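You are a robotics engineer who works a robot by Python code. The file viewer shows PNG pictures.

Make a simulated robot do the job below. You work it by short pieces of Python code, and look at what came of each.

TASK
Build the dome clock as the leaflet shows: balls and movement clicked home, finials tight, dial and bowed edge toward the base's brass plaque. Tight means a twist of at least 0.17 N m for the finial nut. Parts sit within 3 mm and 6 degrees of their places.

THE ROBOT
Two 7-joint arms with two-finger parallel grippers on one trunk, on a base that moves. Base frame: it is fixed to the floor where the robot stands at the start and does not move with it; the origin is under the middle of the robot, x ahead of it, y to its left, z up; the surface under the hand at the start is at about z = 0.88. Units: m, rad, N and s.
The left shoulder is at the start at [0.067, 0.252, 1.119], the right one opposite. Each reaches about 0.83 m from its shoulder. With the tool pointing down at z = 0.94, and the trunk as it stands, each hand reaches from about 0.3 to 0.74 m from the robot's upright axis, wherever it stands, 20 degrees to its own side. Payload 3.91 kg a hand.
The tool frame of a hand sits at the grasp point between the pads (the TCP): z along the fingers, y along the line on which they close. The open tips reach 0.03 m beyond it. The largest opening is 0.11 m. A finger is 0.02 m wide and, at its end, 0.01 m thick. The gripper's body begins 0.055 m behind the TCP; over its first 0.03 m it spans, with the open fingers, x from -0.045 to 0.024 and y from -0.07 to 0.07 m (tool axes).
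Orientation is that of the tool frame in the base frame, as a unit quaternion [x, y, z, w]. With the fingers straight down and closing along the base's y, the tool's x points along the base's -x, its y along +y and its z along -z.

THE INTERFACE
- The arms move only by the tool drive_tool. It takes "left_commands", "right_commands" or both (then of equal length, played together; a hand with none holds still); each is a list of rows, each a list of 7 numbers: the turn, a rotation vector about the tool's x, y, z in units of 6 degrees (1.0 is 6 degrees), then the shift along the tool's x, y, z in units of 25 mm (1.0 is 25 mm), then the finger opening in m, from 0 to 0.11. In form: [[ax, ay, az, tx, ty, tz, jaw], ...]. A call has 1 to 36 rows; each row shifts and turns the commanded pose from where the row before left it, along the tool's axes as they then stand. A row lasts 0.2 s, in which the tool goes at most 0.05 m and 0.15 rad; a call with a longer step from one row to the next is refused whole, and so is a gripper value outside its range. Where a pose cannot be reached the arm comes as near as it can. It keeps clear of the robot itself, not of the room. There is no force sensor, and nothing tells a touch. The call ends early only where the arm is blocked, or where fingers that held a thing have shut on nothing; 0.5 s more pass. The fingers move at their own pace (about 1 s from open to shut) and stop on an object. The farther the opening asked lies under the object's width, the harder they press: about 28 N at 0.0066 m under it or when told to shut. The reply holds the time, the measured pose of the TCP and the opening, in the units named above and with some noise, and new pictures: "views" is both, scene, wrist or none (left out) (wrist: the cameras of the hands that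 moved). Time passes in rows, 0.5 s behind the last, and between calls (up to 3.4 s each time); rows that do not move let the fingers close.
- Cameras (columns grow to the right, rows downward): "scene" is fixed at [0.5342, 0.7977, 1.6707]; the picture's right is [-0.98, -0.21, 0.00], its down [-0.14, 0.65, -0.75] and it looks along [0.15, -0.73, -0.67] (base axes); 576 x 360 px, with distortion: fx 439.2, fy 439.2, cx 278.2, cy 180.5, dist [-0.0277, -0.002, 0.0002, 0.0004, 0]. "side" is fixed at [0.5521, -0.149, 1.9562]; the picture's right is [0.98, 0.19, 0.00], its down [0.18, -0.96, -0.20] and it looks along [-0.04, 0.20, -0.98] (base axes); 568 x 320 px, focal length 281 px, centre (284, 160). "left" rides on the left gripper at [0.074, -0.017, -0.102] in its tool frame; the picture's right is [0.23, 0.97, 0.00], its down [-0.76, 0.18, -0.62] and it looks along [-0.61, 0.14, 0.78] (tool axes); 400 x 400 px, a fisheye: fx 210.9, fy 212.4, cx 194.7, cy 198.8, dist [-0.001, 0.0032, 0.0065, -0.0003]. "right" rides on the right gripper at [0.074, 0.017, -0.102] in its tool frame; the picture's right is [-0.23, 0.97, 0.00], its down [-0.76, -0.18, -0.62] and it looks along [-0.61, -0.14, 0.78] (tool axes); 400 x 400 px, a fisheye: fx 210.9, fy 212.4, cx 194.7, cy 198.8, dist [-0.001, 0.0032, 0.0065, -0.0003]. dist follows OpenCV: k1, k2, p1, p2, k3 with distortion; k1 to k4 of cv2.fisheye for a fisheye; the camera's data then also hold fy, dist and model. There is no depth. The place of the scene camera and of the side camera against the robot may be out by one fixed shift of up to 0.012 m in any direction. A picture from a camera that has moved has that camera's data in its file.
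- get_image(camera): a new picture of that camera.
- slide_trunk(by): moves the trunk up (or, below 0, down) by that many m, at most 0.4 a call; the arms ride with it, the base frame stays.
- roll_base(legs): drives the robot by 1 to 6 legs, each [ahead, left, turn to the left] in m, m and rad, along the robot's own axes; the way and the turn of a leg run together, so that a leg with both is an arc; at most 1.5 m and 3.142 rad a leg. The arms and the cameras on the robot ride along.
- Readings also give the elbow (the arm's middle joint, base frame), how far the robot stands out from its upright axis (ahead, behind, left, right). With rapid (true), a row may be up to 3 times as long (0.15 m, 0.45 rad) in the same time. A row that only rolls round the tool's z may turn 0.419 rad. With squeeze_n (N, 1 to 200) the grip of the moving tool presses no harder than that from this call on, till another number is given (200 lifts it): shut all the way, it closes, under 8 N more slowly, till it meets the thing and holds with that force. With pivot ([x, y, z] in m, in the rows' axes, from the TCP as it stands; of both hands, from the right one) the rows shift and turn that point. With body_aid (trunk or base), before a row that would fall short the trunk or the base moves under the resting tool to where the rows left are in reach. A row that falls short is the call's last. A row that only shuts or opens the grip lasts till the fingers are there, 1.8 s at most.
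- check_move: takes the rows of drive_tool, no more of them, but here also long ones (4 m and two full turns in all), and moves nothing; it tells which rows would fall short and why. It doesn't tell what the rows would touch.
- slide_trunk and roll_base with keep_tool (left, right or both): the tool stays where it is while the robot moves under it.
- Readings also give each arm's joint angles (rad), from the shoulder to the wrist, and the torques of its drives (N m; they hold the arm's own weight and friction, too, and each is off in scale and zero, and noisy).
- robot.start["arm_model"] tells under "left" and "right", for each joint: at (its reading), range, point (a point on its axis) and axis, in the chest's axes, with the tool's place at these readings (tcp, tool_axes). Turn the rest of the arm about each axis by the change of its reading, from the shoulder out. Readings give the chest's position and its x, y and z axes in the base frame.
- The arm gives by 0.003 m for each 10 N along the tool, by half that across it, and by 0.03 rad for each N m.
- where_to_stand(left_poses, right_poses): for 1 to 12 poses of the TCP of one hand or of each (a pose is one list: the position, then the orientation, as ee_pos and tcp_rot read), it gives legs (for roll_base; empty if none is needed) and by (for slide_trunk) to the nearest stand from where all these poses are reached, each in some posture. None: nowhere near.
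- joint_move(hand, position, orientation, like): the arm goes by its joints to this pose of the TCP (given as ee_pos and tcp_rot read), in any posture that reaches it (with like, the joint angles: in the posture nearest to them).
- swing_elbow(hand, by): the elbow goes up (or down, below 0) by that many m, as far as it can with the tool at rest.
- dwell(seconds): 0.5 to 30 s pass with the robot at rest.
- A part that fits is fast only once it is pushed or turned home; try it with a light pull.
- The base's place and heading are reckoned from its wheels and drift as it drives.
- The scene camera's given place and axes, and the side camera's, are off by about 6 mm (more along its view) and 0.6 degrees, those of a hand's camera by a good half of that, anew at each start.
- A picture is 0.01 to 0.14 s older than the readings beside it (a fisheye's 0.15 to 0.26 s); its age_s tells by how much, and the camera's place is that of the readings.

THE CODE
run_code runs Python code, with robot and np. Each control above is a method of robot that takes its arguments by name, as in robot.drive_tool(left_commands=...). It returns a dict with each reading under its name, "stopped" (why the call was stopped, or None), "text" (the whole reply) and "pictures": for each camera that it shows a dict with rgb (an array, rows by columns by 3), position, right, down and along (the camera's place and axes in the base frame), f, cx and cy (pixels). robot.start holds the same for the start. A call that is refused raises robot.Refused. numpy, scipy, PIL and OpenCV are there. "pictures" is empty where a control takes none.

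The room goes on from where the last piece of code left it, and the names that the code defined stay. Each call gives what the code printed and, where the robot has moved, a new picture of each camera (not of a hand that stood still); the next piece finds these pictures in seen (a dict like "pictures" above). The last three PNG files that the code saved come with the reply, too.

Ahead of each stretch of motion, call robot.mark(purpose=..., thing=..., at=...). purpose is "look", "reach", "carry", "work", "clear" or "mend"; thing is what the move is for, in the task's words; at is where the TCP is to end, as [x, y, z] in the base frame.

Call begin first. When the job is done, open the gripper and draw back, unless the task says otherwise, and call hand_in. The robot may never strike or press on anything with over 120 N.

Request:
begin()

```text
The code runs in /workdir/runs/start0.
t: 0.0
left_ee_pos: [0.4116, 0.1322, 1.2279]
left_tcp_rot: [0.0, 1.0, 0.0, 0.0]
left_gripper_width: 0.1101
left_joint angles: [2.567, 0.517, -1.285, 1.684, -1.025, 2.011, -1.784]
left_joint torques: [16.62, -0.21, 5.93, -3.25, 0.1, 0.0, 0.21]
left_elbow: [0.3313, 0.3917, 1.2718]
right_ee_pos: [0.3865, -0.1967, 1.1725]
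right_tcp_rot: [0.0, 1.0, 0.001, 0.0]
right_gripper_width: 0.1101
right_joint angles: [2.409, 0.752, -1.187, 1.972, 2.089, -2.011, 1.389]
right_joint torques: [16.28, -1.54, 6.34, -2.41, -0.04, 0.06, 0.03]
right_elbow: [0.3121, -0.4599, 1.2197]
trunk travel left (down, up): [-0.384, 0.131]
robot x, y, heading: [-0.0001, -0.0015, -0.0]
stands out: [0.457, 0.297, 0.464, 0.532]
chest position: [0.0492, -0.0003, 1.1289]
chest axes: [[0.8807, 0.0, -0.4737], [0.0, 1.0, 0.0], [0.4737, 0.0, 0.8807]]
at 0 s; pictures: scene, right, left, side
```

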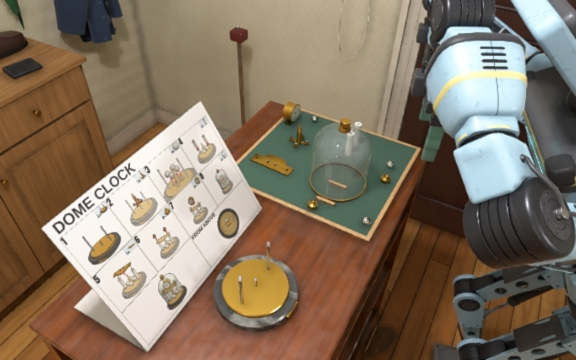

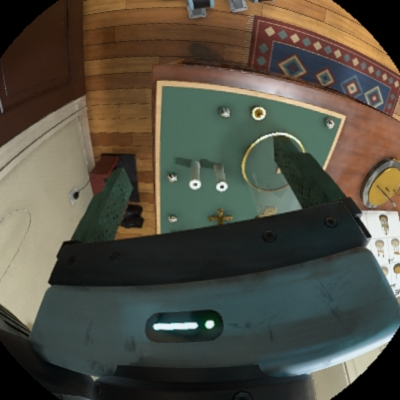

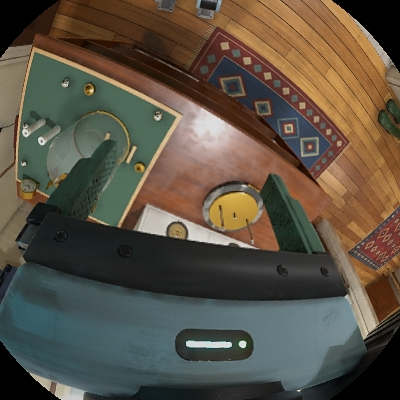

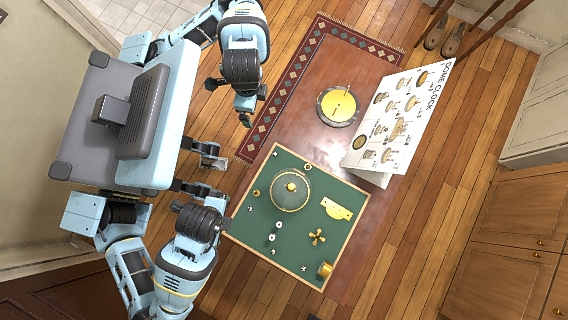

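```python
from PIL import Image
import cv2
S=robot.start
print(S.keys())
print(S['text'])
for k,p in S['pictures'].items():
    print(k,{a:b for a,b in p.items() if a!='rgb'}, p['rgb'].shape)
def crop(p,box,s,name):
    im=p['rgb'] if isinstance(p,dict) else p
    x0,y0,x1,y1=box
    c=cv2.resize(np.ascontiguousarray(im[y0:y1,x0:x1]).astype(np.uint8),None,fx=s,fy=s,interpolation=cv2.INTER_CUBIC)
    Image.fromarray(c).save(name)
crop(S['pictures']['scene'],(30,90,280,360),5,'a.png')
crop(S['pictures']['scene'],(220,90,440,250),6,'b.png')
crop(S['pictures']['side'],(210,50,470,310),5,'c.png')
print(S['arm_model'])
```

```text
dict_keys(['stopped', 'text', 't', 'left_ee_pos', 'left_tcp_rot', 'left_gripper_width', 'left_joint angles', 'left_joint torques', 'left_elbow', 'right_ee_pos', 'right_tcp_rot', 'right_gripper_width', 'right_joint angles', 'right_joint torques', 'right_elbow', 'trunk travel left (down, up)', 'robot x, y, heading', 'stands out', 'chest position', 'chest axes', 'pictures', 'arm_model'])
t: 0.0
left_ee_pos: [0.4116, 0.1322, 1.2279]
left_tcp_rot: [0.0, 1.0, 0.0, 0.0]
left_gripper_width: 0.1101
left_joint angles: [2.567, 0.517, -1.285, 1.684, -1.025, 2.011, -1.784]
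left_joint torques: [16.62, -0.21, 5.93, -3.25, 0.1, 0.0, 0.21]
left_elbow: [0.3313, 0.3917, 1.2718]
right_ee_pos: [0.3865, -0.1967, 1.1725]
right_tcp_rot: [0.0, 1.0, 0.001, 0.0]
right_gripper_width: 0.1101
right_joint angles: [2.409, 0.752, -1.187, 1.972, 2.089, -2.011, 1.389]
right_joint torques: [16.28, -1.54, 6.34, -2.41, -0.04, 0.06, 0.03]
right_elbow: [0.3121, -0.4599, 1.2197]
trunk travel left (down, up): [-0.384, 0.131]
robot x, y, heading: [-0.0001, -0.0015, -0.0]
stands out: [0.457, 0.297, 0.464, 0.532]
chest position: [0.0492, -0.0003, 1.1289]
chest axes: [[0.8807, 0.0, -0.4737], [0.0, 1.0, 0.0], [0.4737, 0.0, 0.8807]]
scene {'position': array([0.5342, 0.7977, 1.6707]), 'right': array([-0.9785, -0.2062,  0.    ]), 'down': array([-0.1373,  0.6516, -0.746 ]), 'along': array([ 0.1538, -0.73  , -0.6659]), 'f': 439.2, 'cx': 278.2, 'cy': 180.5, 'fy': 439.2, 'dist': array([-0.0277, -0.002 ,  0.0002,  0.0004,  0.    ]), 'model': 'radial', 'age_s': 0.014} (360, 576, 3)
right {'position': array([ 0.3119, -0.1782,  1.2756]), 'right': array([2.284e-01, 9.736e-01, 8.000e-04]), 'down': array([ 0.7612, -0.1792,  0.6233]), 'along': array([ 0.6069, -0.1418, -0.782 ]), 'f': 210.9, 'cx': 194.7, 'cy': 198.8, 'fy': 212.4, 'dist': array([-0.001 ,  0.0032,  0.0065, -0.0003]), 'model': 'fisheye', 'age_s': 0.199} (400, 400, 3)
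left {'position': array([0.338 , 0.1145, 1.3308]), 'right': array([-2.267e-01,  9.739e-01,  7.000e-04]), 'down': array([0.7611, 0.1767, 0.6241]), 'along': array([ 0.6077,  0.1421, -0.7813]), 'f': 210.9, 'cx': 194.7, 'cy': 198.8, 'fy': 212.4, 'dist': array([-0.001 ,  0.0032,  0.0065, -0.0003]), 'model': 'fisheye', 'age_s': 0.244} (400, 400, 3)
side {'position': array([ 0.5521, -0.149 ,  1.9562]), 'right': array([0.9823, 0.1875, 0.    ]), 'down': array([ 0.1838, -0.9627, -0.1986]), 'along': array([-0.0372,  0.1951, -0.9801]), 'f': 280.9, 'cx': 284.0, 'cy': 160.0, 'age_s': 0.02} (320, 568, 3)
{'left': {'at': [2.56703, 0.51679, -1.28439, 1.68407, -1.02486, 2.00992, -1.78338], 'range': [[-1.15192, 2.96706], [-0.40143, 2.56563], [-2.56563, 2.56563], [0.03491, 2.51327], [-2.86234, 2.86234], [-2.00713, 2.00713], [-3.00197, 3.00197]], 'point': [[0.02, 0.182, 0.0], [0.02, 0.252, 0.0], [0.0672, 0.3013, 0.0729], [0.1778, 0.3914, 0.2594], [0.1887, 0.3164, 0.3288], [0.1818, 0.1316, 0.426], [0.2079, 0.1316, 0.3776]], 'axis': [[0.0, -1.0, 0.0], [-0.8395, 0.0, 0.5434], [-0.4725, -0.4941, -0.7299], [0.8811, -0.2456, -0.4041], [0.0332, 0.8845, -0.4653], [0.8606, 0.2114, 0.4632], [-0.474, 0.0003, 0.8805]], 'slides': [False, False, False, False, False, False, False], 'tcp': [0.2719, 0.1315, 0.2587], 'tool_axes': [[-0.8805, -0.0004, -0.474], [-0.0002, 1.0, -0.0005], [0.474, -0.0003, -0.8805]]}, 'right': {'at': [2.40855, 0.75241, -1.18647, 1.97187, 2.08898, -2.0101, 1.38981], 'range': [[-1.15192, 2.96706], [-0.40143, 2.56563], [-2.56563, 2.56563], [0.03491, 2.51327], [-2.86234, 2.86234], [-2.00713, 2.00713], [-3.00197, 3.00197]], 'point': [[0.02, -0.182, 0.0], [0.02, -0.252, 0.0], [0.0688, -0.3202, 0.0542], [0.1869, -0.4591, 0.2022], [0.1965, -0.3826, 0.2701], [0.1846, -0.1967, 0.3647], [0.2107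, -0.1967, 0.3163]], 'axis': [[0.0, -1.0, 0.0], [0.7431, 0.0, -0.6691], [0.4885, -0.6834, 0.5425], [-0.8604, -0.2737, 0.4299], [-0.0569, 0.8899, 0.4526], [0.8661, -0.1815, 0.4657], [0.4736, 0.0004, -0.8807]], 'slides': [False, False, False, False, False, False, False], 'tcp': [0.2746, -0.1966, 0.1974], 'tool_axes': [[-0.8807, 0.0016, -0.4736], [0.0012, 1.0, 0.0011], [0.4736, 0.0004, -0.8807]]}}
at 0 s; pictures: a.png, b.png, c.png
```

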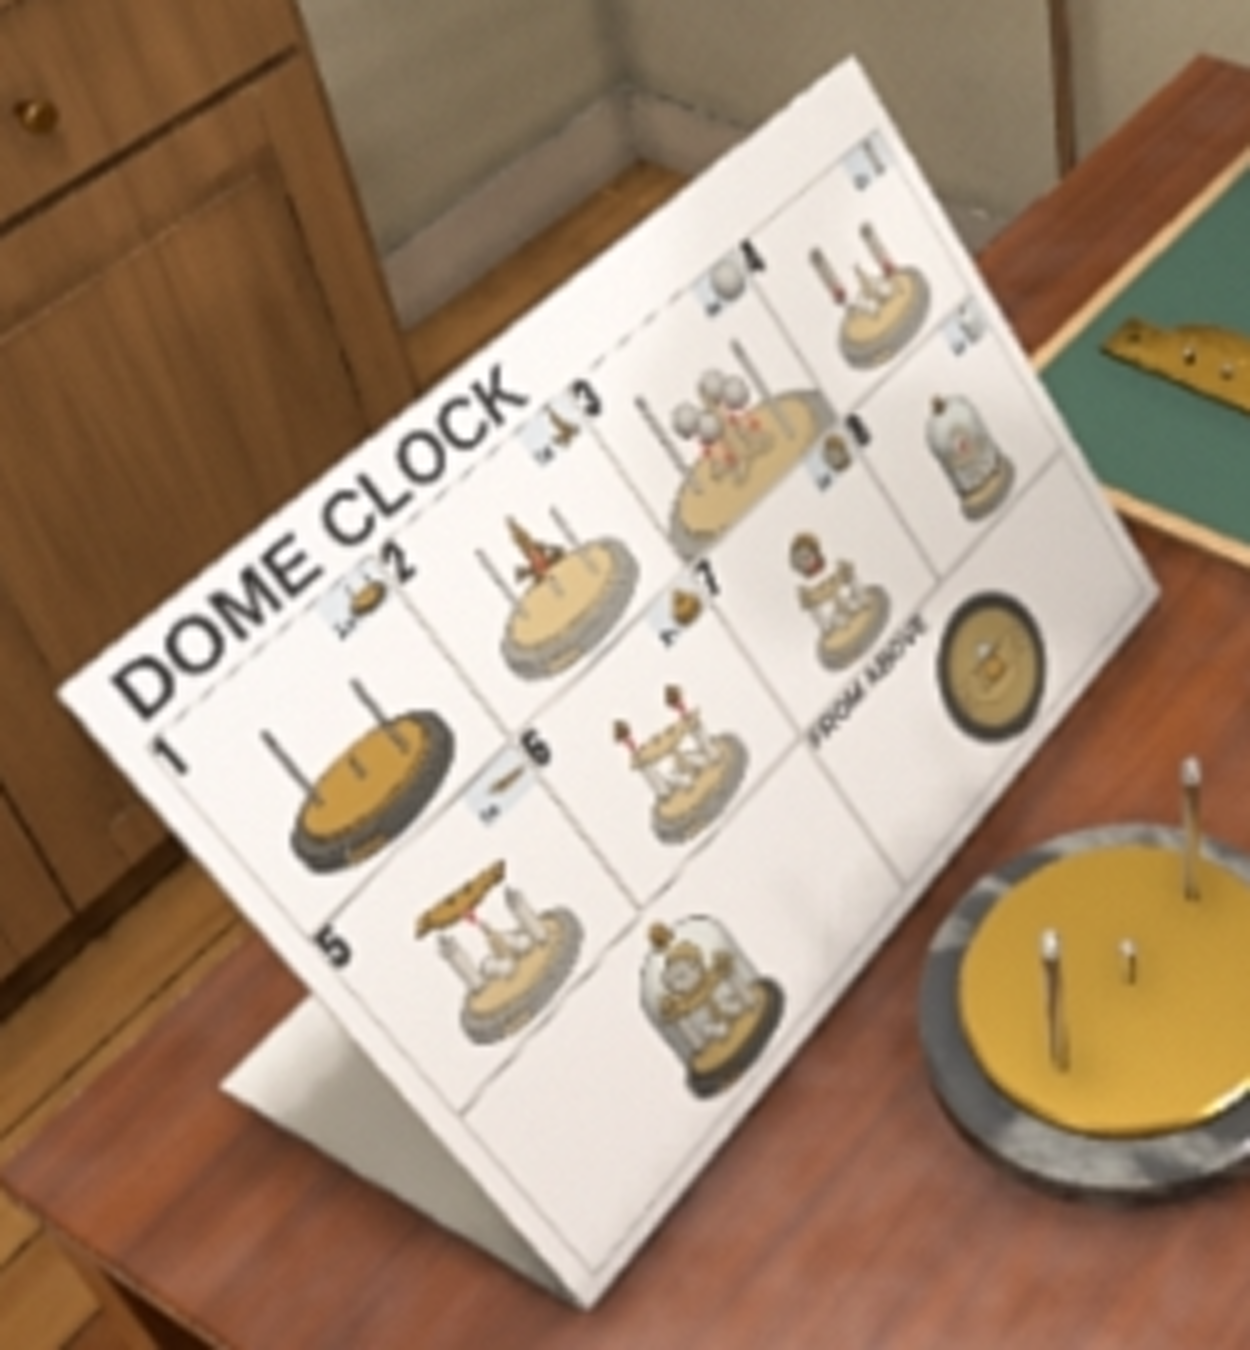

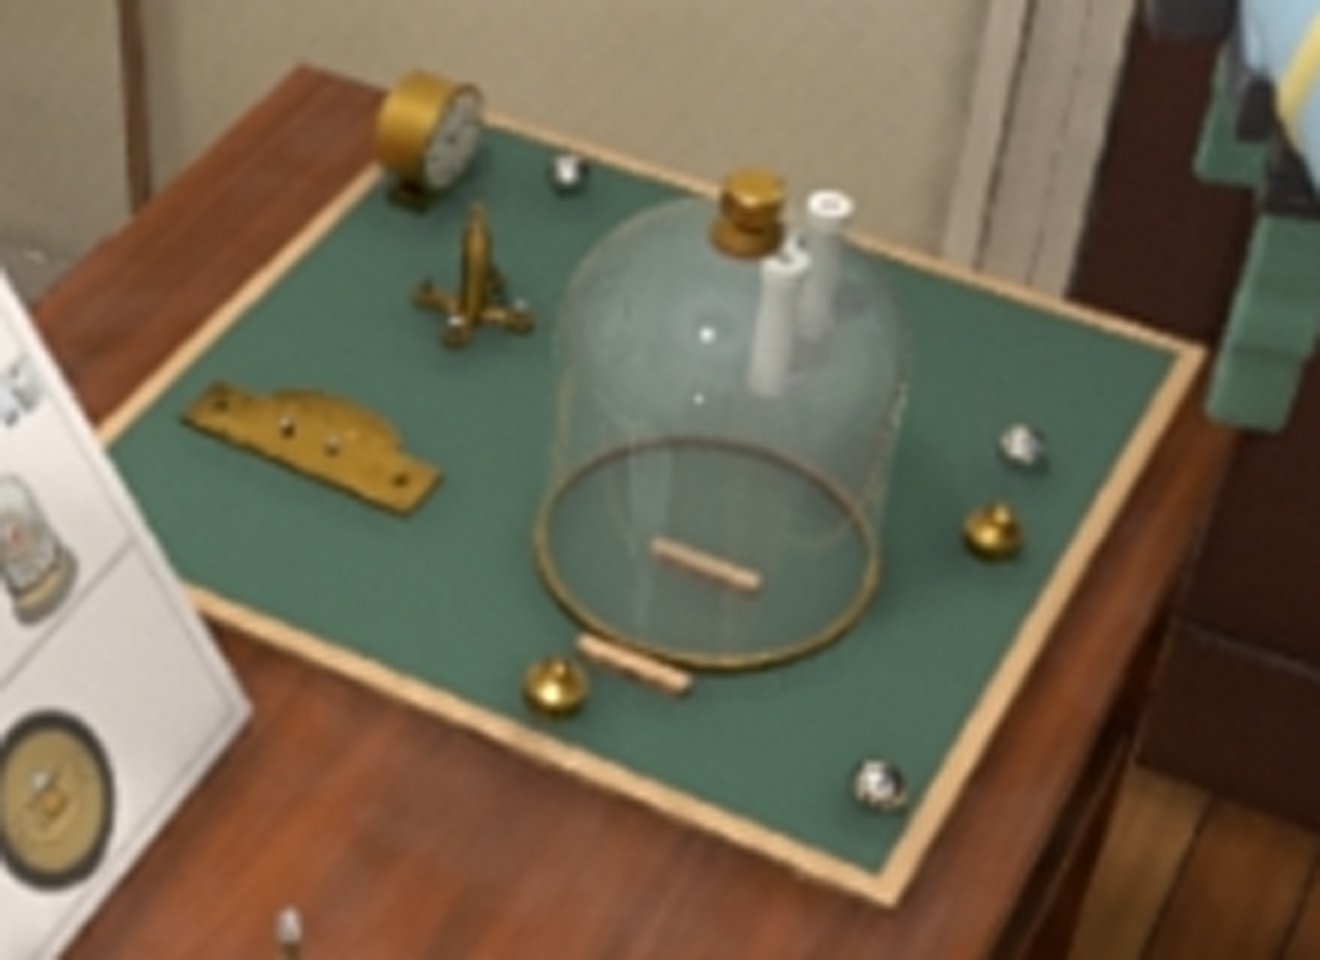

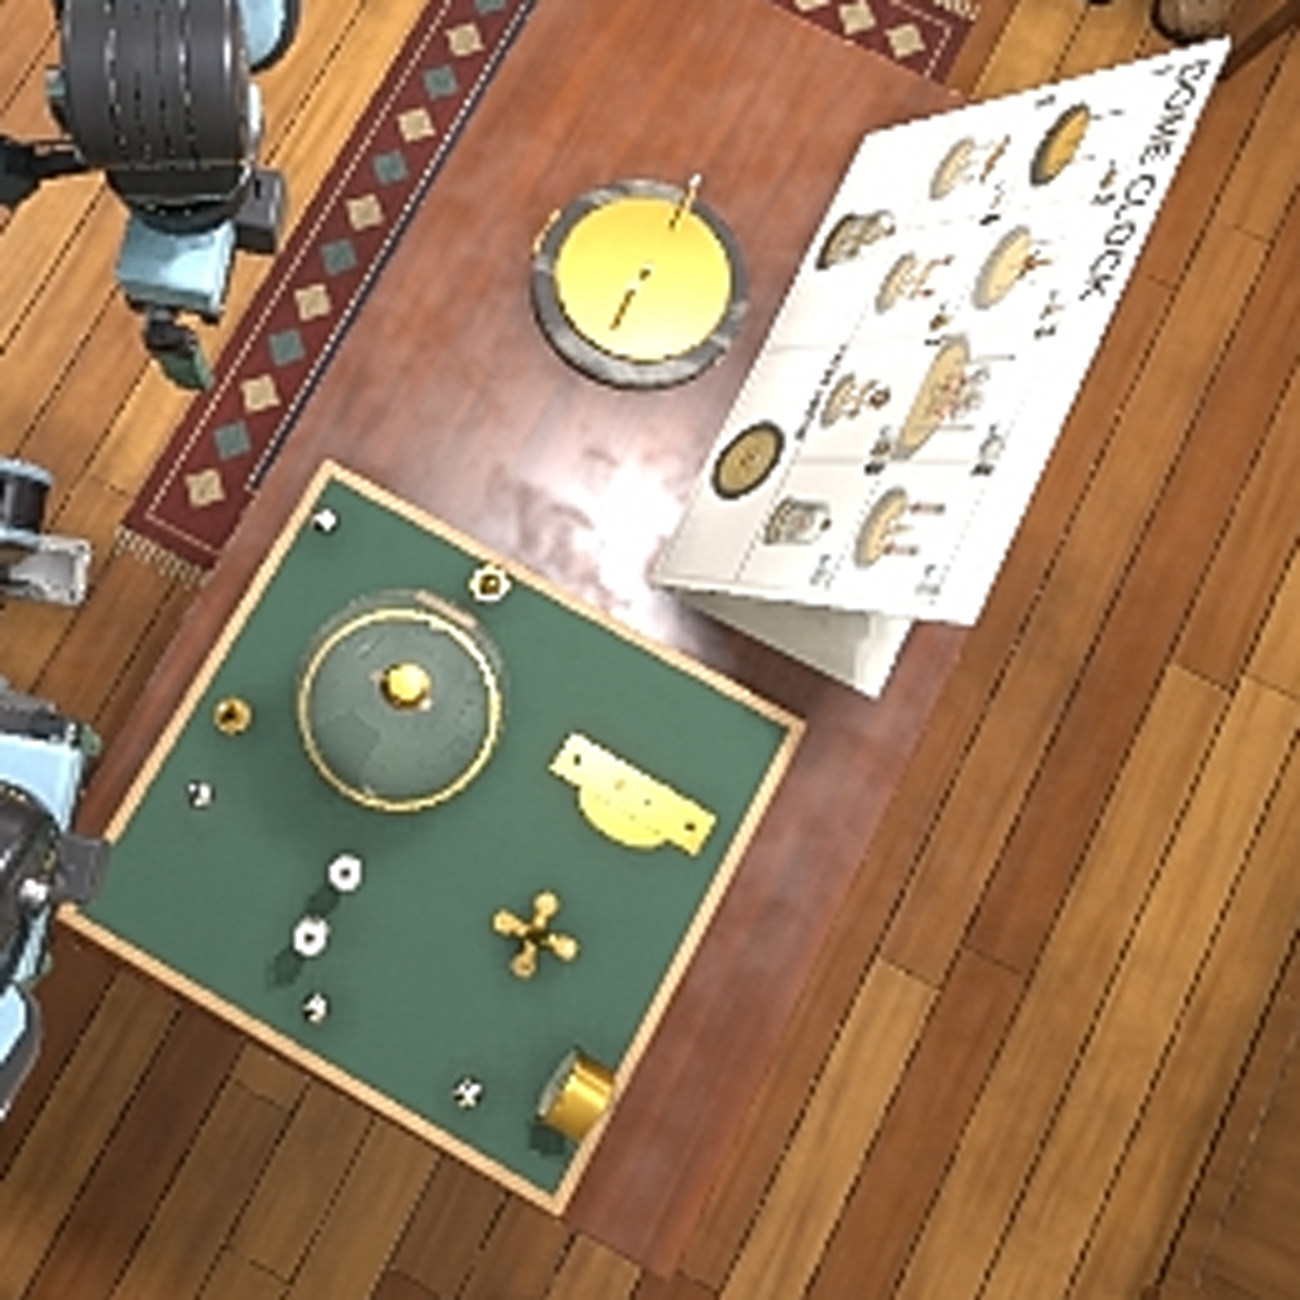

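```python
from scipy.spatial.transform import Rotation as Rot
from scipy.optimize import least_squares
import time
def camR(p): return np.stack([p['right'],p['down'],p['along']],1)
def project(p,X):
    X=np.atleast_2d(np.asarray(X,float))
    c=(X-p['position'])@camR(p)
    fy=p.get('fy',p['f'])
    if p.get('model')=='fisheye':
        r=np.hypot(c[:,0],c[:,1]); th=np.arctan2(r,c[:,2]); k=p['dist']
        td=th*(1+k[0]*th**2+k[1]*th**4+k[2]*th**6+k[3]*th**8)
        s=td/np.maximum(r,1e-12)
        x=c[:,0]*s;y=c[:,1]*s
    else:
        x=c[:,0]/c[:,2];y=c[:,1]/c[:,2]
        if p.get('model')=='radial':
            k1,k2,p1,p2,k3=p['dist'];r2=x*x+y*y
            g=1+k1*r2+k2*r2**2+k3*r2**3
            x,y=x*g+2*p1*x*y+p2*(r2+2*x*x), y*g+p1*(r2+2*y*y)+2*p2*x*y
    return np.stack([p['f']*x+p['cx'],fy*y+p['cy']],1)
def ray(p,uv):
    uv=np.atleast_2d(np.asarray(uv,float)); fy=p.get('fy',p['f'])
    x=(uv[:,0]-p['cx'])/p['f'];y=(uv[:,1]-p['cy'])/fy
    if p.get('model')=='fisheye':
        td=np.hypot(x,y);th=td.copy();k=p['dist']
        for _ in range(20): th=td/(1+k[0]*th**2+k[1]*th**4+k[2]*th**6+k[3]*th**8)
        s=np.sin(th)/np.maximum(td,1e-12)
        c=np.stack([x*s,y*s,np.cos(th)],1)
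    else:
        if p.get('model')=='radial':
            k1,k2,p1,p2,k3=p['dist'];x0,y0=x.copy(),y.copy()
            for _ in range(20):
                r2=x*x+y*y;g=1+k1*r2+k2*r2**2+k3*r2**3
                x,y=(x0-2*p1*x*y-p2*(r2+2*x*x))/g,(y0-p1*(r2+2*y*y)-2*p2*x*y)/g
        c=np.stack([x,y,np.ones_like(x)],1);c/=np.linalg.norm(c,axis=1)[:,None]
    return c@camR(p).T
def onz(p,uv,z):
    d=ray(p,uv);t=(z-p['position'][2])/d[:,2]
    return p['position']+d*t[:,None]
def tri(obs):
    A=np.zeros((3,3));b=np.zeros(3)
    for p,uv in obs:
        d=ray(p,uv)[0];M=np.eye(3)-np.outer(d,d);A+=M;b+=M@p['position']
    X=np.linalg.solve(A,b)
    return X,[np.round(project(p,X)[0]-uv,2) for p,uv in obs]
def avg(cam,n=8):
    ps=[robot.get_image(camera=cam)['pictures'][cam] for _ in range(n)]
    p=dict(ps[0]);p['rgb']=np.mean([q['rgb'].astype(float) for q in ps],0)
    for k in ['position','right','down','along']: p[k]=np.mean([q[k] for q in ps],0)
    return p
np.set_printoptions(precision=4,suppress=True,linewidth=160)
t0=time.time()
r=robot.get_image(camera='scene');print(r['text'],time.time()-t0)
P0={c:avg(c,6) for c in ['scene','side','left','right']}
print(robot.get_image(camera='scene')['text'])
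def cropg(p,box,s,name,step=10,pts=None,gamma=1.0):
    im=p['rgb'] if isinstance(p,dict) else p
    x0,y0,x1,y1=box
    c=cv2.resize(np.ascontiguousarray(im[y0:y1,x0:x1]).astype(np.float32),None,fx=s,fy=s,interpolation=cv2.INTER_CUBIC)
    c=(255*(np.clip(c,0,255)/255)**gamma).astype(np.uint8)
    if step:
        for x in range((x0//step+1)*step,x1,step):
            X=int((x-x0+.5)*s);cv2.line(c,(X,0),(X,8),(255,0,255),1);cv2.putText(c,str(x),(X-12,20),0,0.4,(255,0,255),1)
            for y in range((y0//step+1)*step,y1,step):
                Y=int((y-y0+.5)*s);c[Y-1:Y+1,X-1:X+1]=(255,0,255)
        for y in range((y0//step+1)*step,y1,step):
            Y=int((y-y0+.5)*s);cv2.line(c,(0,Y),(8,Y),(255,0,255),1);cv2.putText(c,str(y),(10,Y+4),0,0.4,(255,0,255),1)
    if pts is not None:
        for u,v in pts:
            cv2.circle(c,(int(round((u-x0+.5)*s-.5)),int(round((v-y0+.5)*s-.5))),1,(255,0,0),-1)
    if name: Image.fromarray(c).save(name)
    return c
cropg(P0['scene'],(200,225,320,345),10,'a.png')
cropg(P0['right'],(140,70,400,260),5,'b.png')
cropg(P0['left'],(0,40,290,260),5,'c.png')
```

```text
taken 1.1705632209777832
taken
at 0 s; pictures: a.png, b.png, c.png
```

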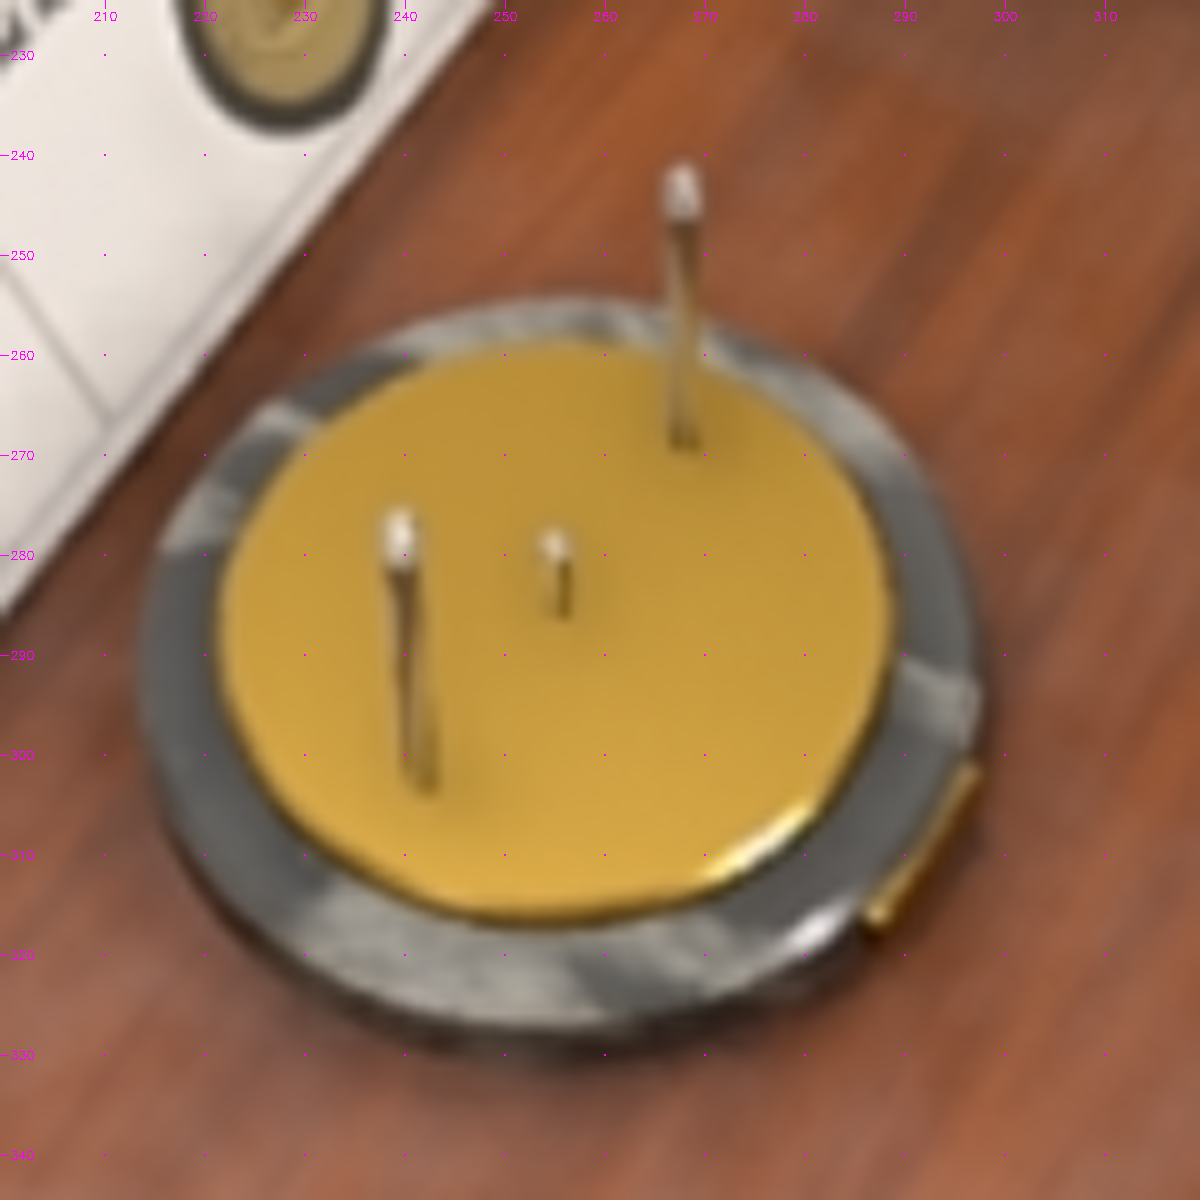

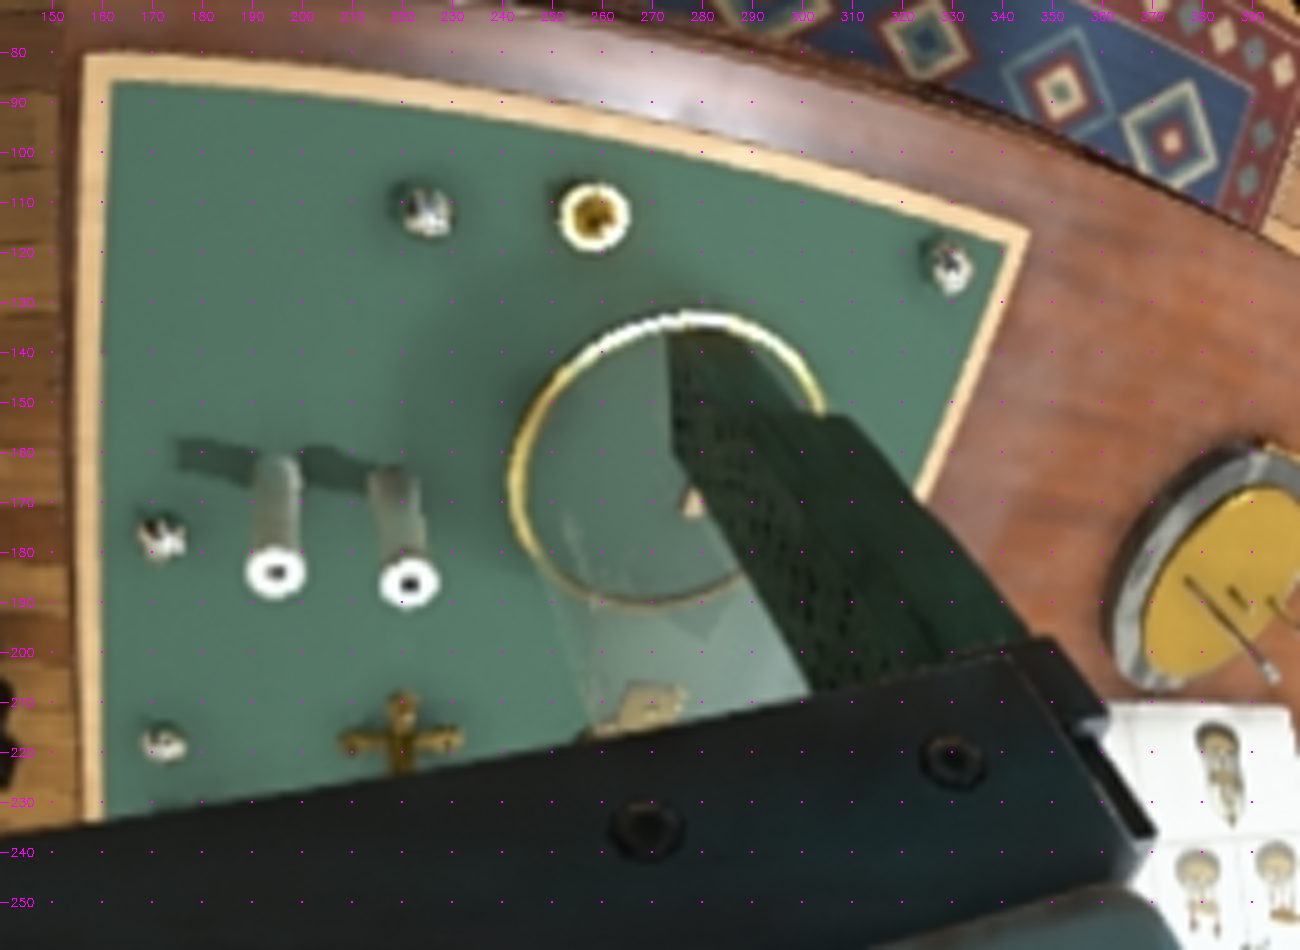

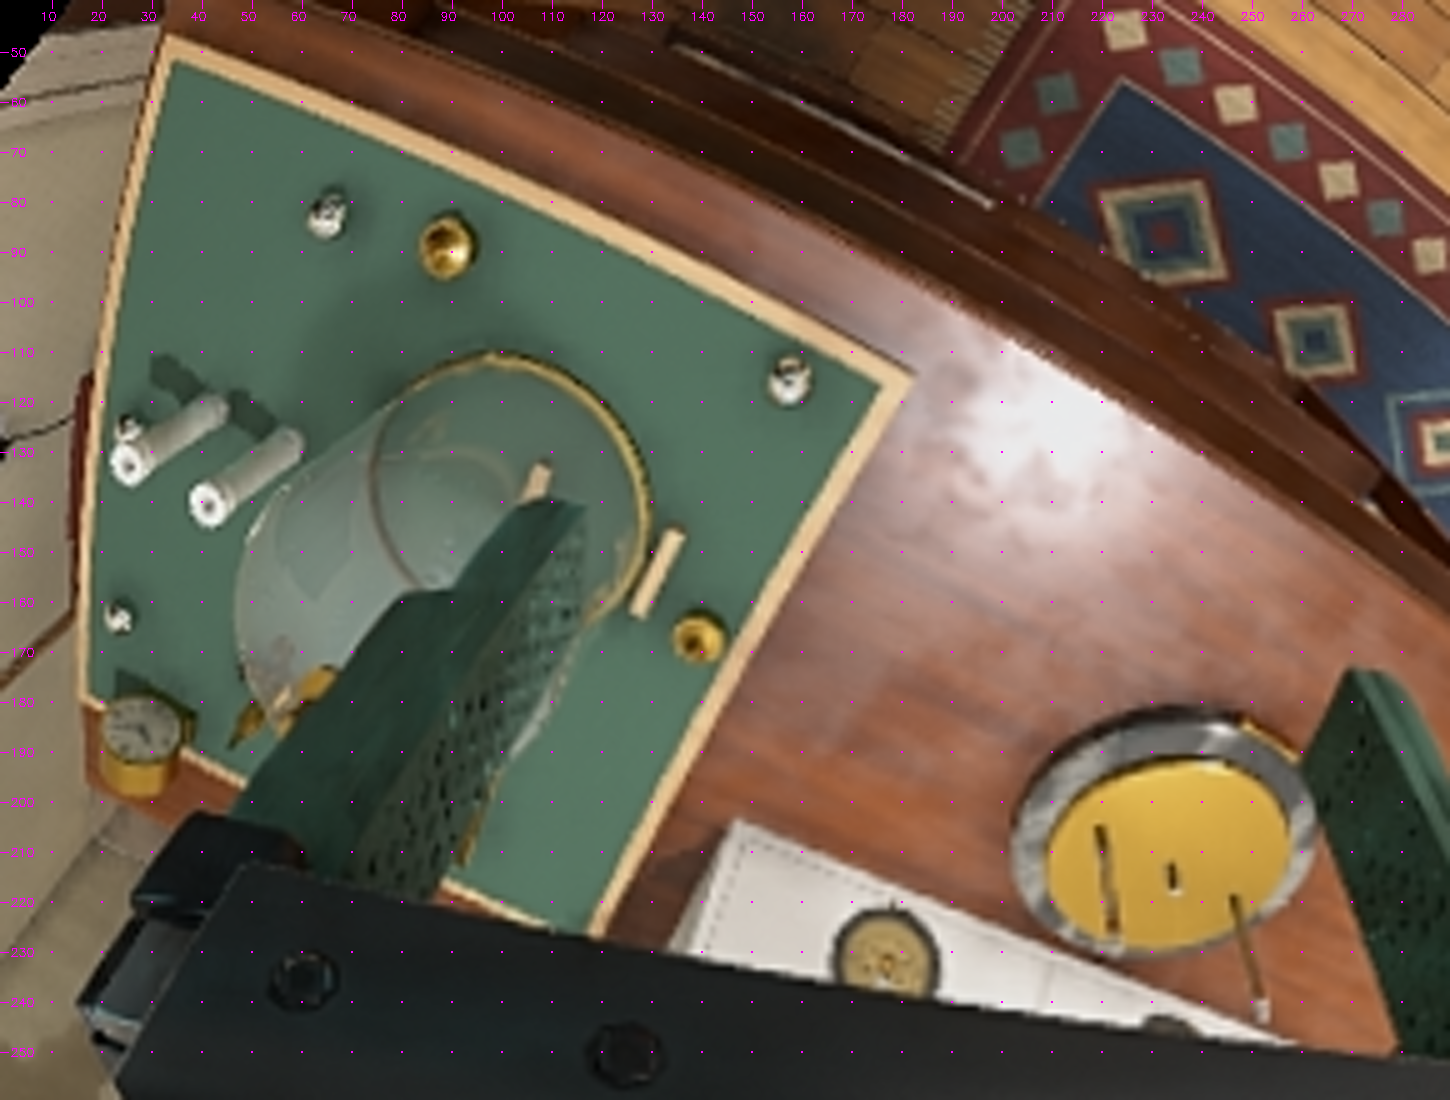

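```python
sc=P0['scene'];sd=P0['side']
# leaflet corners
cs=np.array([[30+57/5-.5,90+691/5-.5],[30+852/5-.5,90+55/5-.5],[30+1160/5-.5,90+595/5-.5],[30+590/5-.5,90+1310/5-.5]])
cd=np.array([[210+1230/5-.5,50+36/5-.5],[210+973/5-.5,50+623/5-.5],[210+650/5-.5,50+583/5-.5],[210+868/5-.5,50+132/5-.5]])
LF=[]
for a,b in zip(cs,cd):
    X,e=tri([(sc,a),(sd,b)]);LF.append(X);print(X,e)
LF=np.array(LF);print(np.linalg.norm(LF[1]-LF[0]),np.linalg.norm(LF[3]-LF[0]))
W,H=1400,1000
M=cv2.getPerspectiveTransform(cs.astype(np.float32),np.float32([[0,0],[W,0],[W,H],[0,H]]))
im=cv2.warpPerspective(sc['rgb'].astype(np.float32),M,(W,H),flags=cv2.INTER_LANCZOS4)
Image.fromarray(np.clip(im,0,255).astype(np.uint8)).save('a.png')
cropg(sc,(235,92,425,245),7,'b.png')
cropg(sd,(215,135,380,300),8,'c.png');
```

```text
[0.9849 0.4295 1.1672] [array([1.36, 0.54]), array([ 0.79, -0.23])]
[0.8657 0.0317 1.1703] [array([1. , 0.4]), array([ 0.88, -0.02])]
[0.7252 0.0752 0.9129] [array([1.04, 0.24]), array([0.7 , 0.05])]
[0.8417 0.4727 0.9157] [array([1.17, 0.31]), array([ 0.57, -0.05])]
0.41535082892646213 0.2925780616387384
at 0 s; pictures: a.png, b.png, c.png
```

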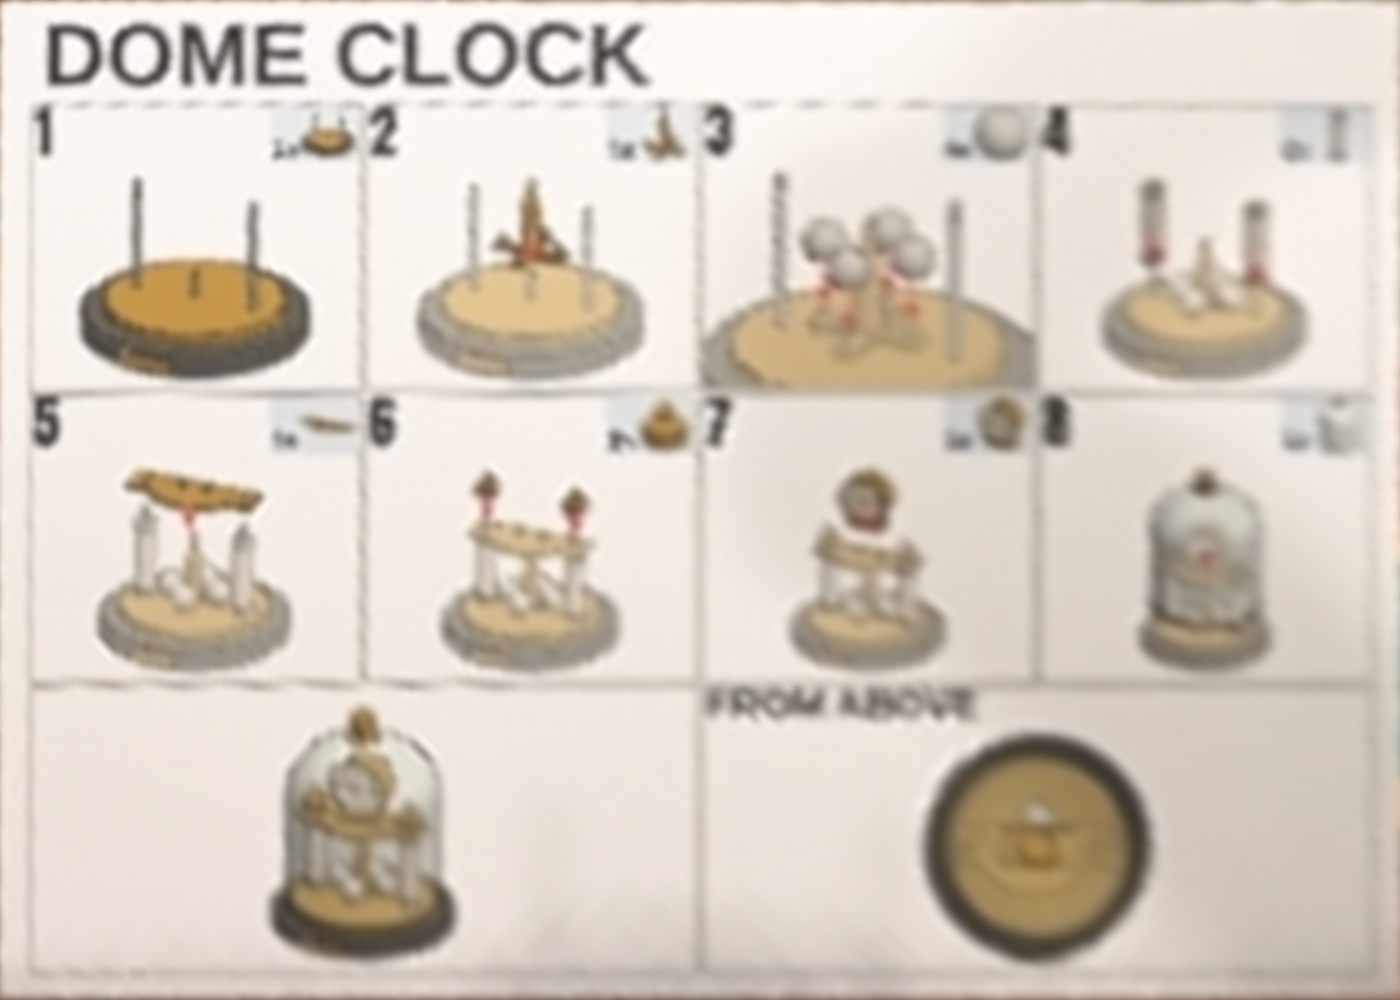

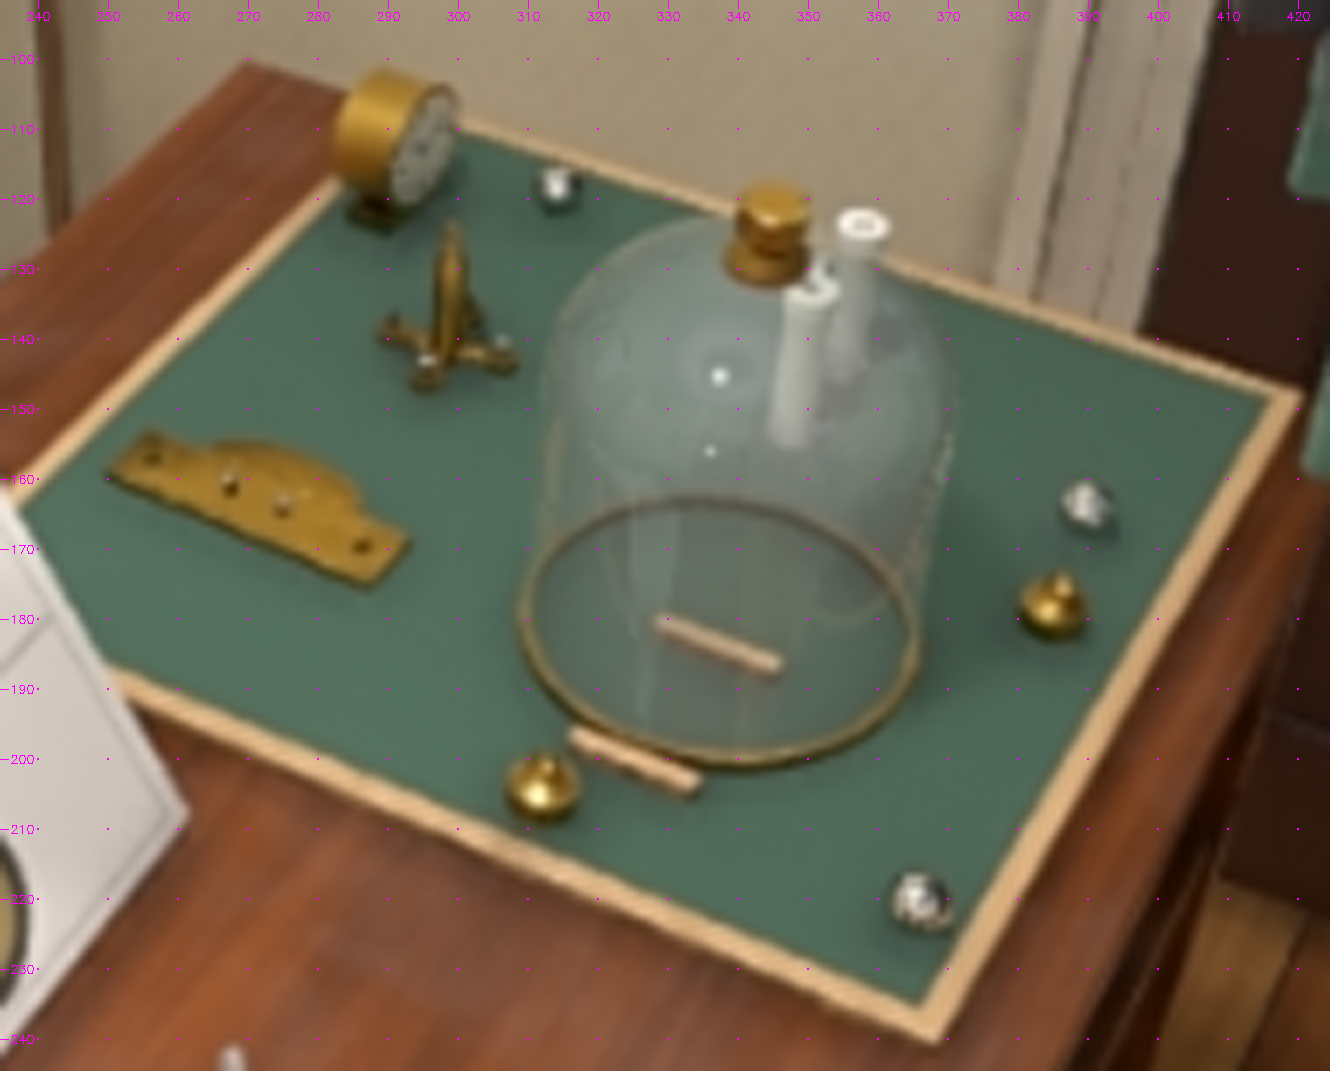

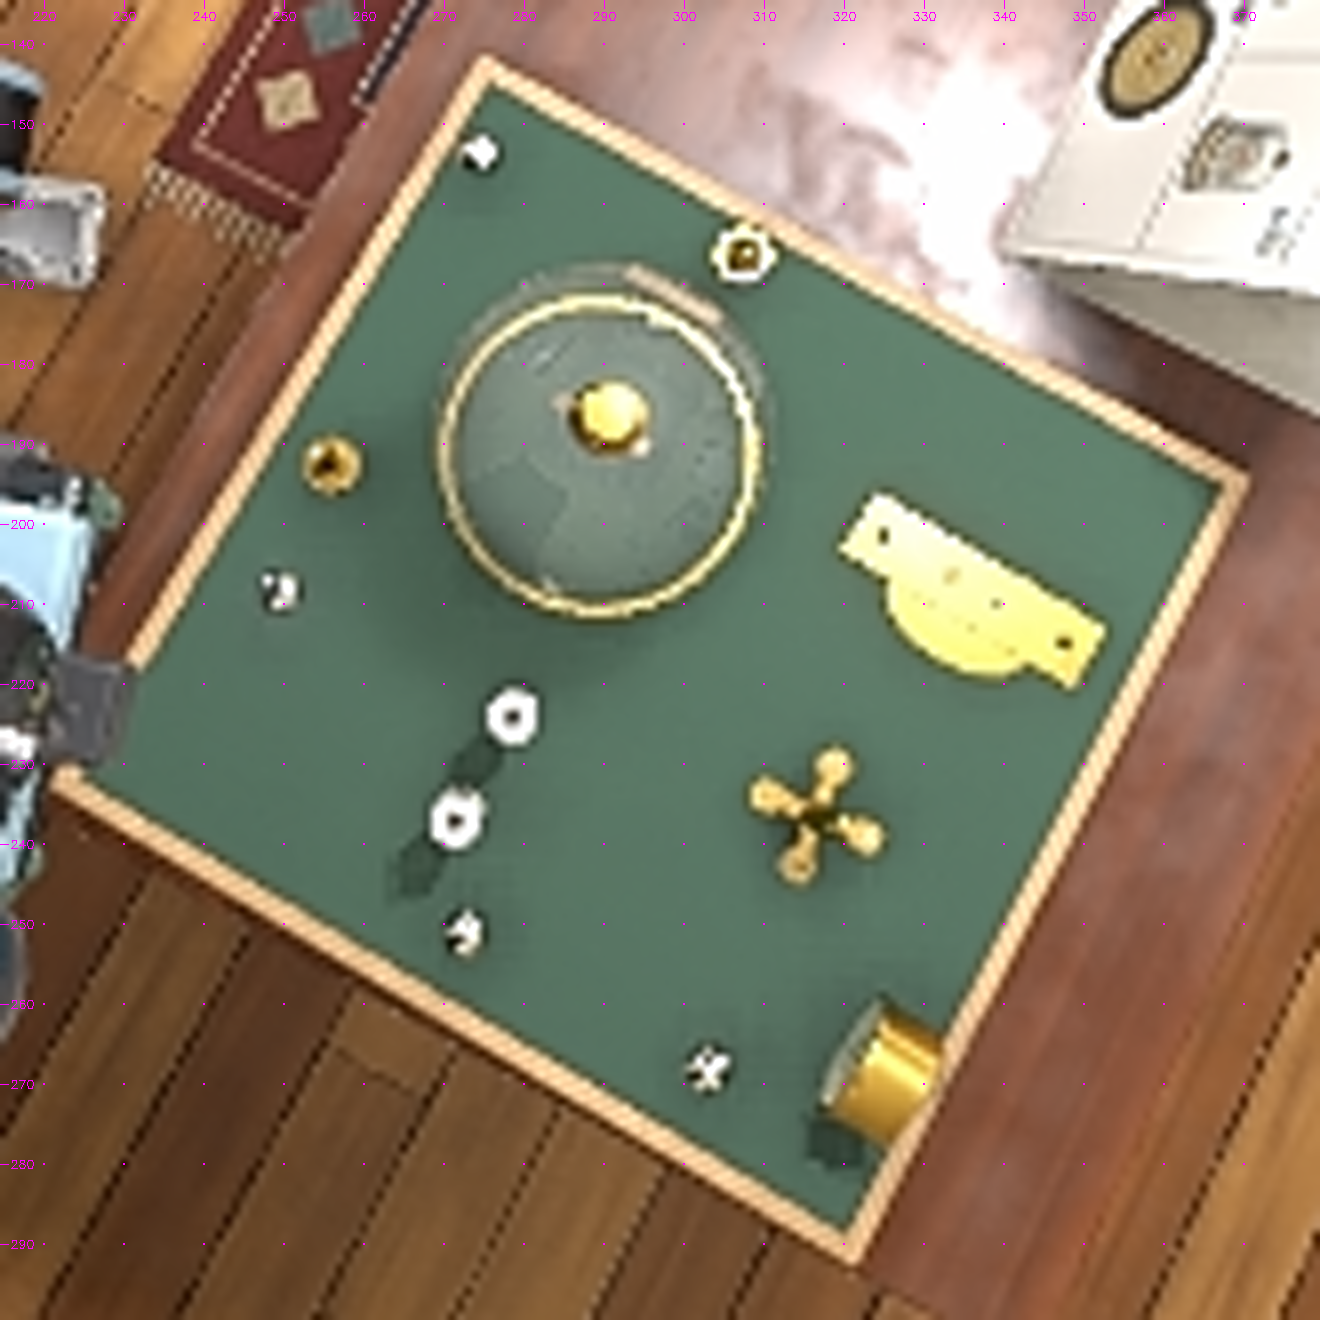

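```python
def cv(box,s): return lambda X,Y:np.array([box[0]+X/s-.5,box[1]+Y/s-.5])
a=cv((235,92),7);a2=cv((200,225),10);b=cv((215,135),8);r_=cv((140,70),5);l_=cv((0,40),5);b2=cv((210,50),5)
O={
'matA':dict(scene=a(937,1044),side=b(485,54),right=r_(1031,232),left=l_(916,374)),
'matB':dict(scene=a(1304,396),right=r_(84,55),left=l_(167,33)),
'matC':dict(side=b(855,1267),left=l_(80,709)),
'col1':dict(scene=a(812,289),side=b(512,717),right=r_(410,584),left=l_(209,506)),
'col2':dict(scene=a(862,224),side=b(456,820),right=r_(277,573),left=l_(129,467)),
'ball1':dict(scene=a(918,899),side=b(480,153),right=r_(951,268),left=l_(790,381)),
'ball2':dict(scene=a(1086,503),side=b(279,592),right=r_(428,211),left=l_(328,215)),
'ball3':dict(side=b(465,935),right=r_(161,539)),
'ball4':dict(scene=a(557,189),side=b(708,1069),right=r_(163,743),left=l_(119,617)),
'fin1':dict(scene=a(1054,607),side=b(332,465),right=r_(595,216),left=l_(448,247)),
'fin2':dict(scene=a(543,787),side=b(743,254),left=l_(699,637)),
'rodRb':dict(scene=a2(684,445),left=l_(1100,828),right=r_(1187,579),side=b2(615,327)),
'rodRt':dict(scene=a2(683,172),left=l_(1118,950),right=r_(1275,679)),
'rodLb':dict(scene=a2(425,788),left=l_(1234,897),side=b2(673,228)),
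'rodLt':dict(scene=a2(400,516),left=l_(1263,1017),side=b2(696,179)),
'pint':dict(scene=a2(553,533),left=l_(1175,892),side=b2(647,268)),
'spidertip':dict(scene=a(452,222),left=l_(230,747)),
'domeknob':dict(scene=a(774,203),side=b(612,412)),
'plateh1':dict(scene=a(362,546),side=b(884,535)),
'plateh2':dict(scene=a(152,457),side=b(1064,642)),
'dial':dict(scene=a(422,148),left=l_(142,730)),
'leafBR':dict(scene=cs[2],side=cd[2],left=l_(735,820)),
'leafTL':dict(scene=cs[0],side=cd[0]),
'leafTR':dict(scene=cs[1],side=cd[1]),
'leafBL':dict(scene=cs[3],side=cd[3]),
}
def adj(p,d):
    q=dict(p);R=camR(p)@Rot.from_rotvec(d[3:6]).as_matrix()
    q['position']=p['position']+d[:3];q['right'],q['down'],q['along']=R.T
    return q
cams=['scene','side','left','right'];names=list(O)
X0=np.array([tri([(P0[c],uv) for c,uv in O[n].items()])[0] for n in names])
def res(x):
    out=[];C={c:adj(P0[c],x[6*i:6*i+6]) for i,c in enumerate(cams)}
    for i,c in enumerate(cams):
        s=(0.008,0.008) if i<2 else (0.002,0.004)
        out+=list(x[6*i:6*i+3]/s[0])+list(x[6*i+3:6*i+6]/s[1])
    Xs=x[24:].reshape(-1,3)
    for n,X in zip(names,Xs):
        for c,uv in O[n].items(): out+=list((project(C[c],X)[0]-uv)/0.35)
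    return np.array(out)
sol=least_squares(res,np.r_[np.zeros(24),X0.ravel()],loss='soft_l1')
print(sol.x[:24].reshape(4,6),np.std(sol.fun[24:]))
PT=dict(zip(names,sol.x[24:].reshape(-1,3)))
for n in names: print(n,PT[n])
DC={c:sol.x[6*i:6*i+6] for i,c in enumerate(cams)}
C0={c:adj(P0[c],DC[c]) for c in cams}
cropg(sd,(310,78,368,132),16,'a.png')
cropg(sc,(245,98,320,182),14,'b.png')
cropg(sd,(298,190,358,285),12,'c.png');
```

```text
[[ 0.0028 -0.0035 -0.0027 -0.0174  0.0023 -0.0044]
 [-0.0012 -0.0017 -0.0049 -0.0057  0.0033 -0.002 ]
 [ 0.0002  0.0025 -0.001   0.0009  0.0024  0.0013]
 [-0.0003 -0.0016  0.0018 -0.0033 -0.0004 -0.0005]] 0.5534142481973819
matA [0.4656 0.1221 0.8882]
matB [ 0.3387 -0.2568  0.8851]
matC [ 0.7373 -0.3871  0.8917]
col1 [ 0.5418 -0.1827  0.9603]
col2 [ 0.5262 -0.2295  0.9604]
ball1 [0.4754 0.0706 0.8998]
ball2 [ 0.424  -0.1496  0.8995]
ball3 [ 0.5383 -0.2831  0.9   ]
ball4 [ 0.6563 -0.3188  0.8972]
fin1 [ 0.4359 -0.0876  0.8994]
fin2 [0.6074 0.0454 0.8999]
rodRb [0.6681 0.2627 0.9111]
rodRt [0.6674 0.2618 0.9987]
rodLb [0.6996 0.3527 0.9112]
rodLt [0.6994 0.3512 0.9995]
pint [0.6839 0.3059 0.9346]
spidertip [ 0.6854 -0.2029  0.9548]
domeknob [ 0.5575 -0.0588  1.0824]
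plateh1 [ 0.695  -0.0713  0.8951]
plateh2 [ 0.785  -0.1039  0.8967]
dial [ 0.7139 -0.2964  0.925 ]
leafBR [0.7287 0.0724 0.8854]
leafTL [0.9904 0.4312 1.1507]
leafTR [0.8711 0.0296 1.1487]
leafBL [0.8466 0.4759 0.8915]
at 0 s; pictures: a.png, b.png, c.png
```

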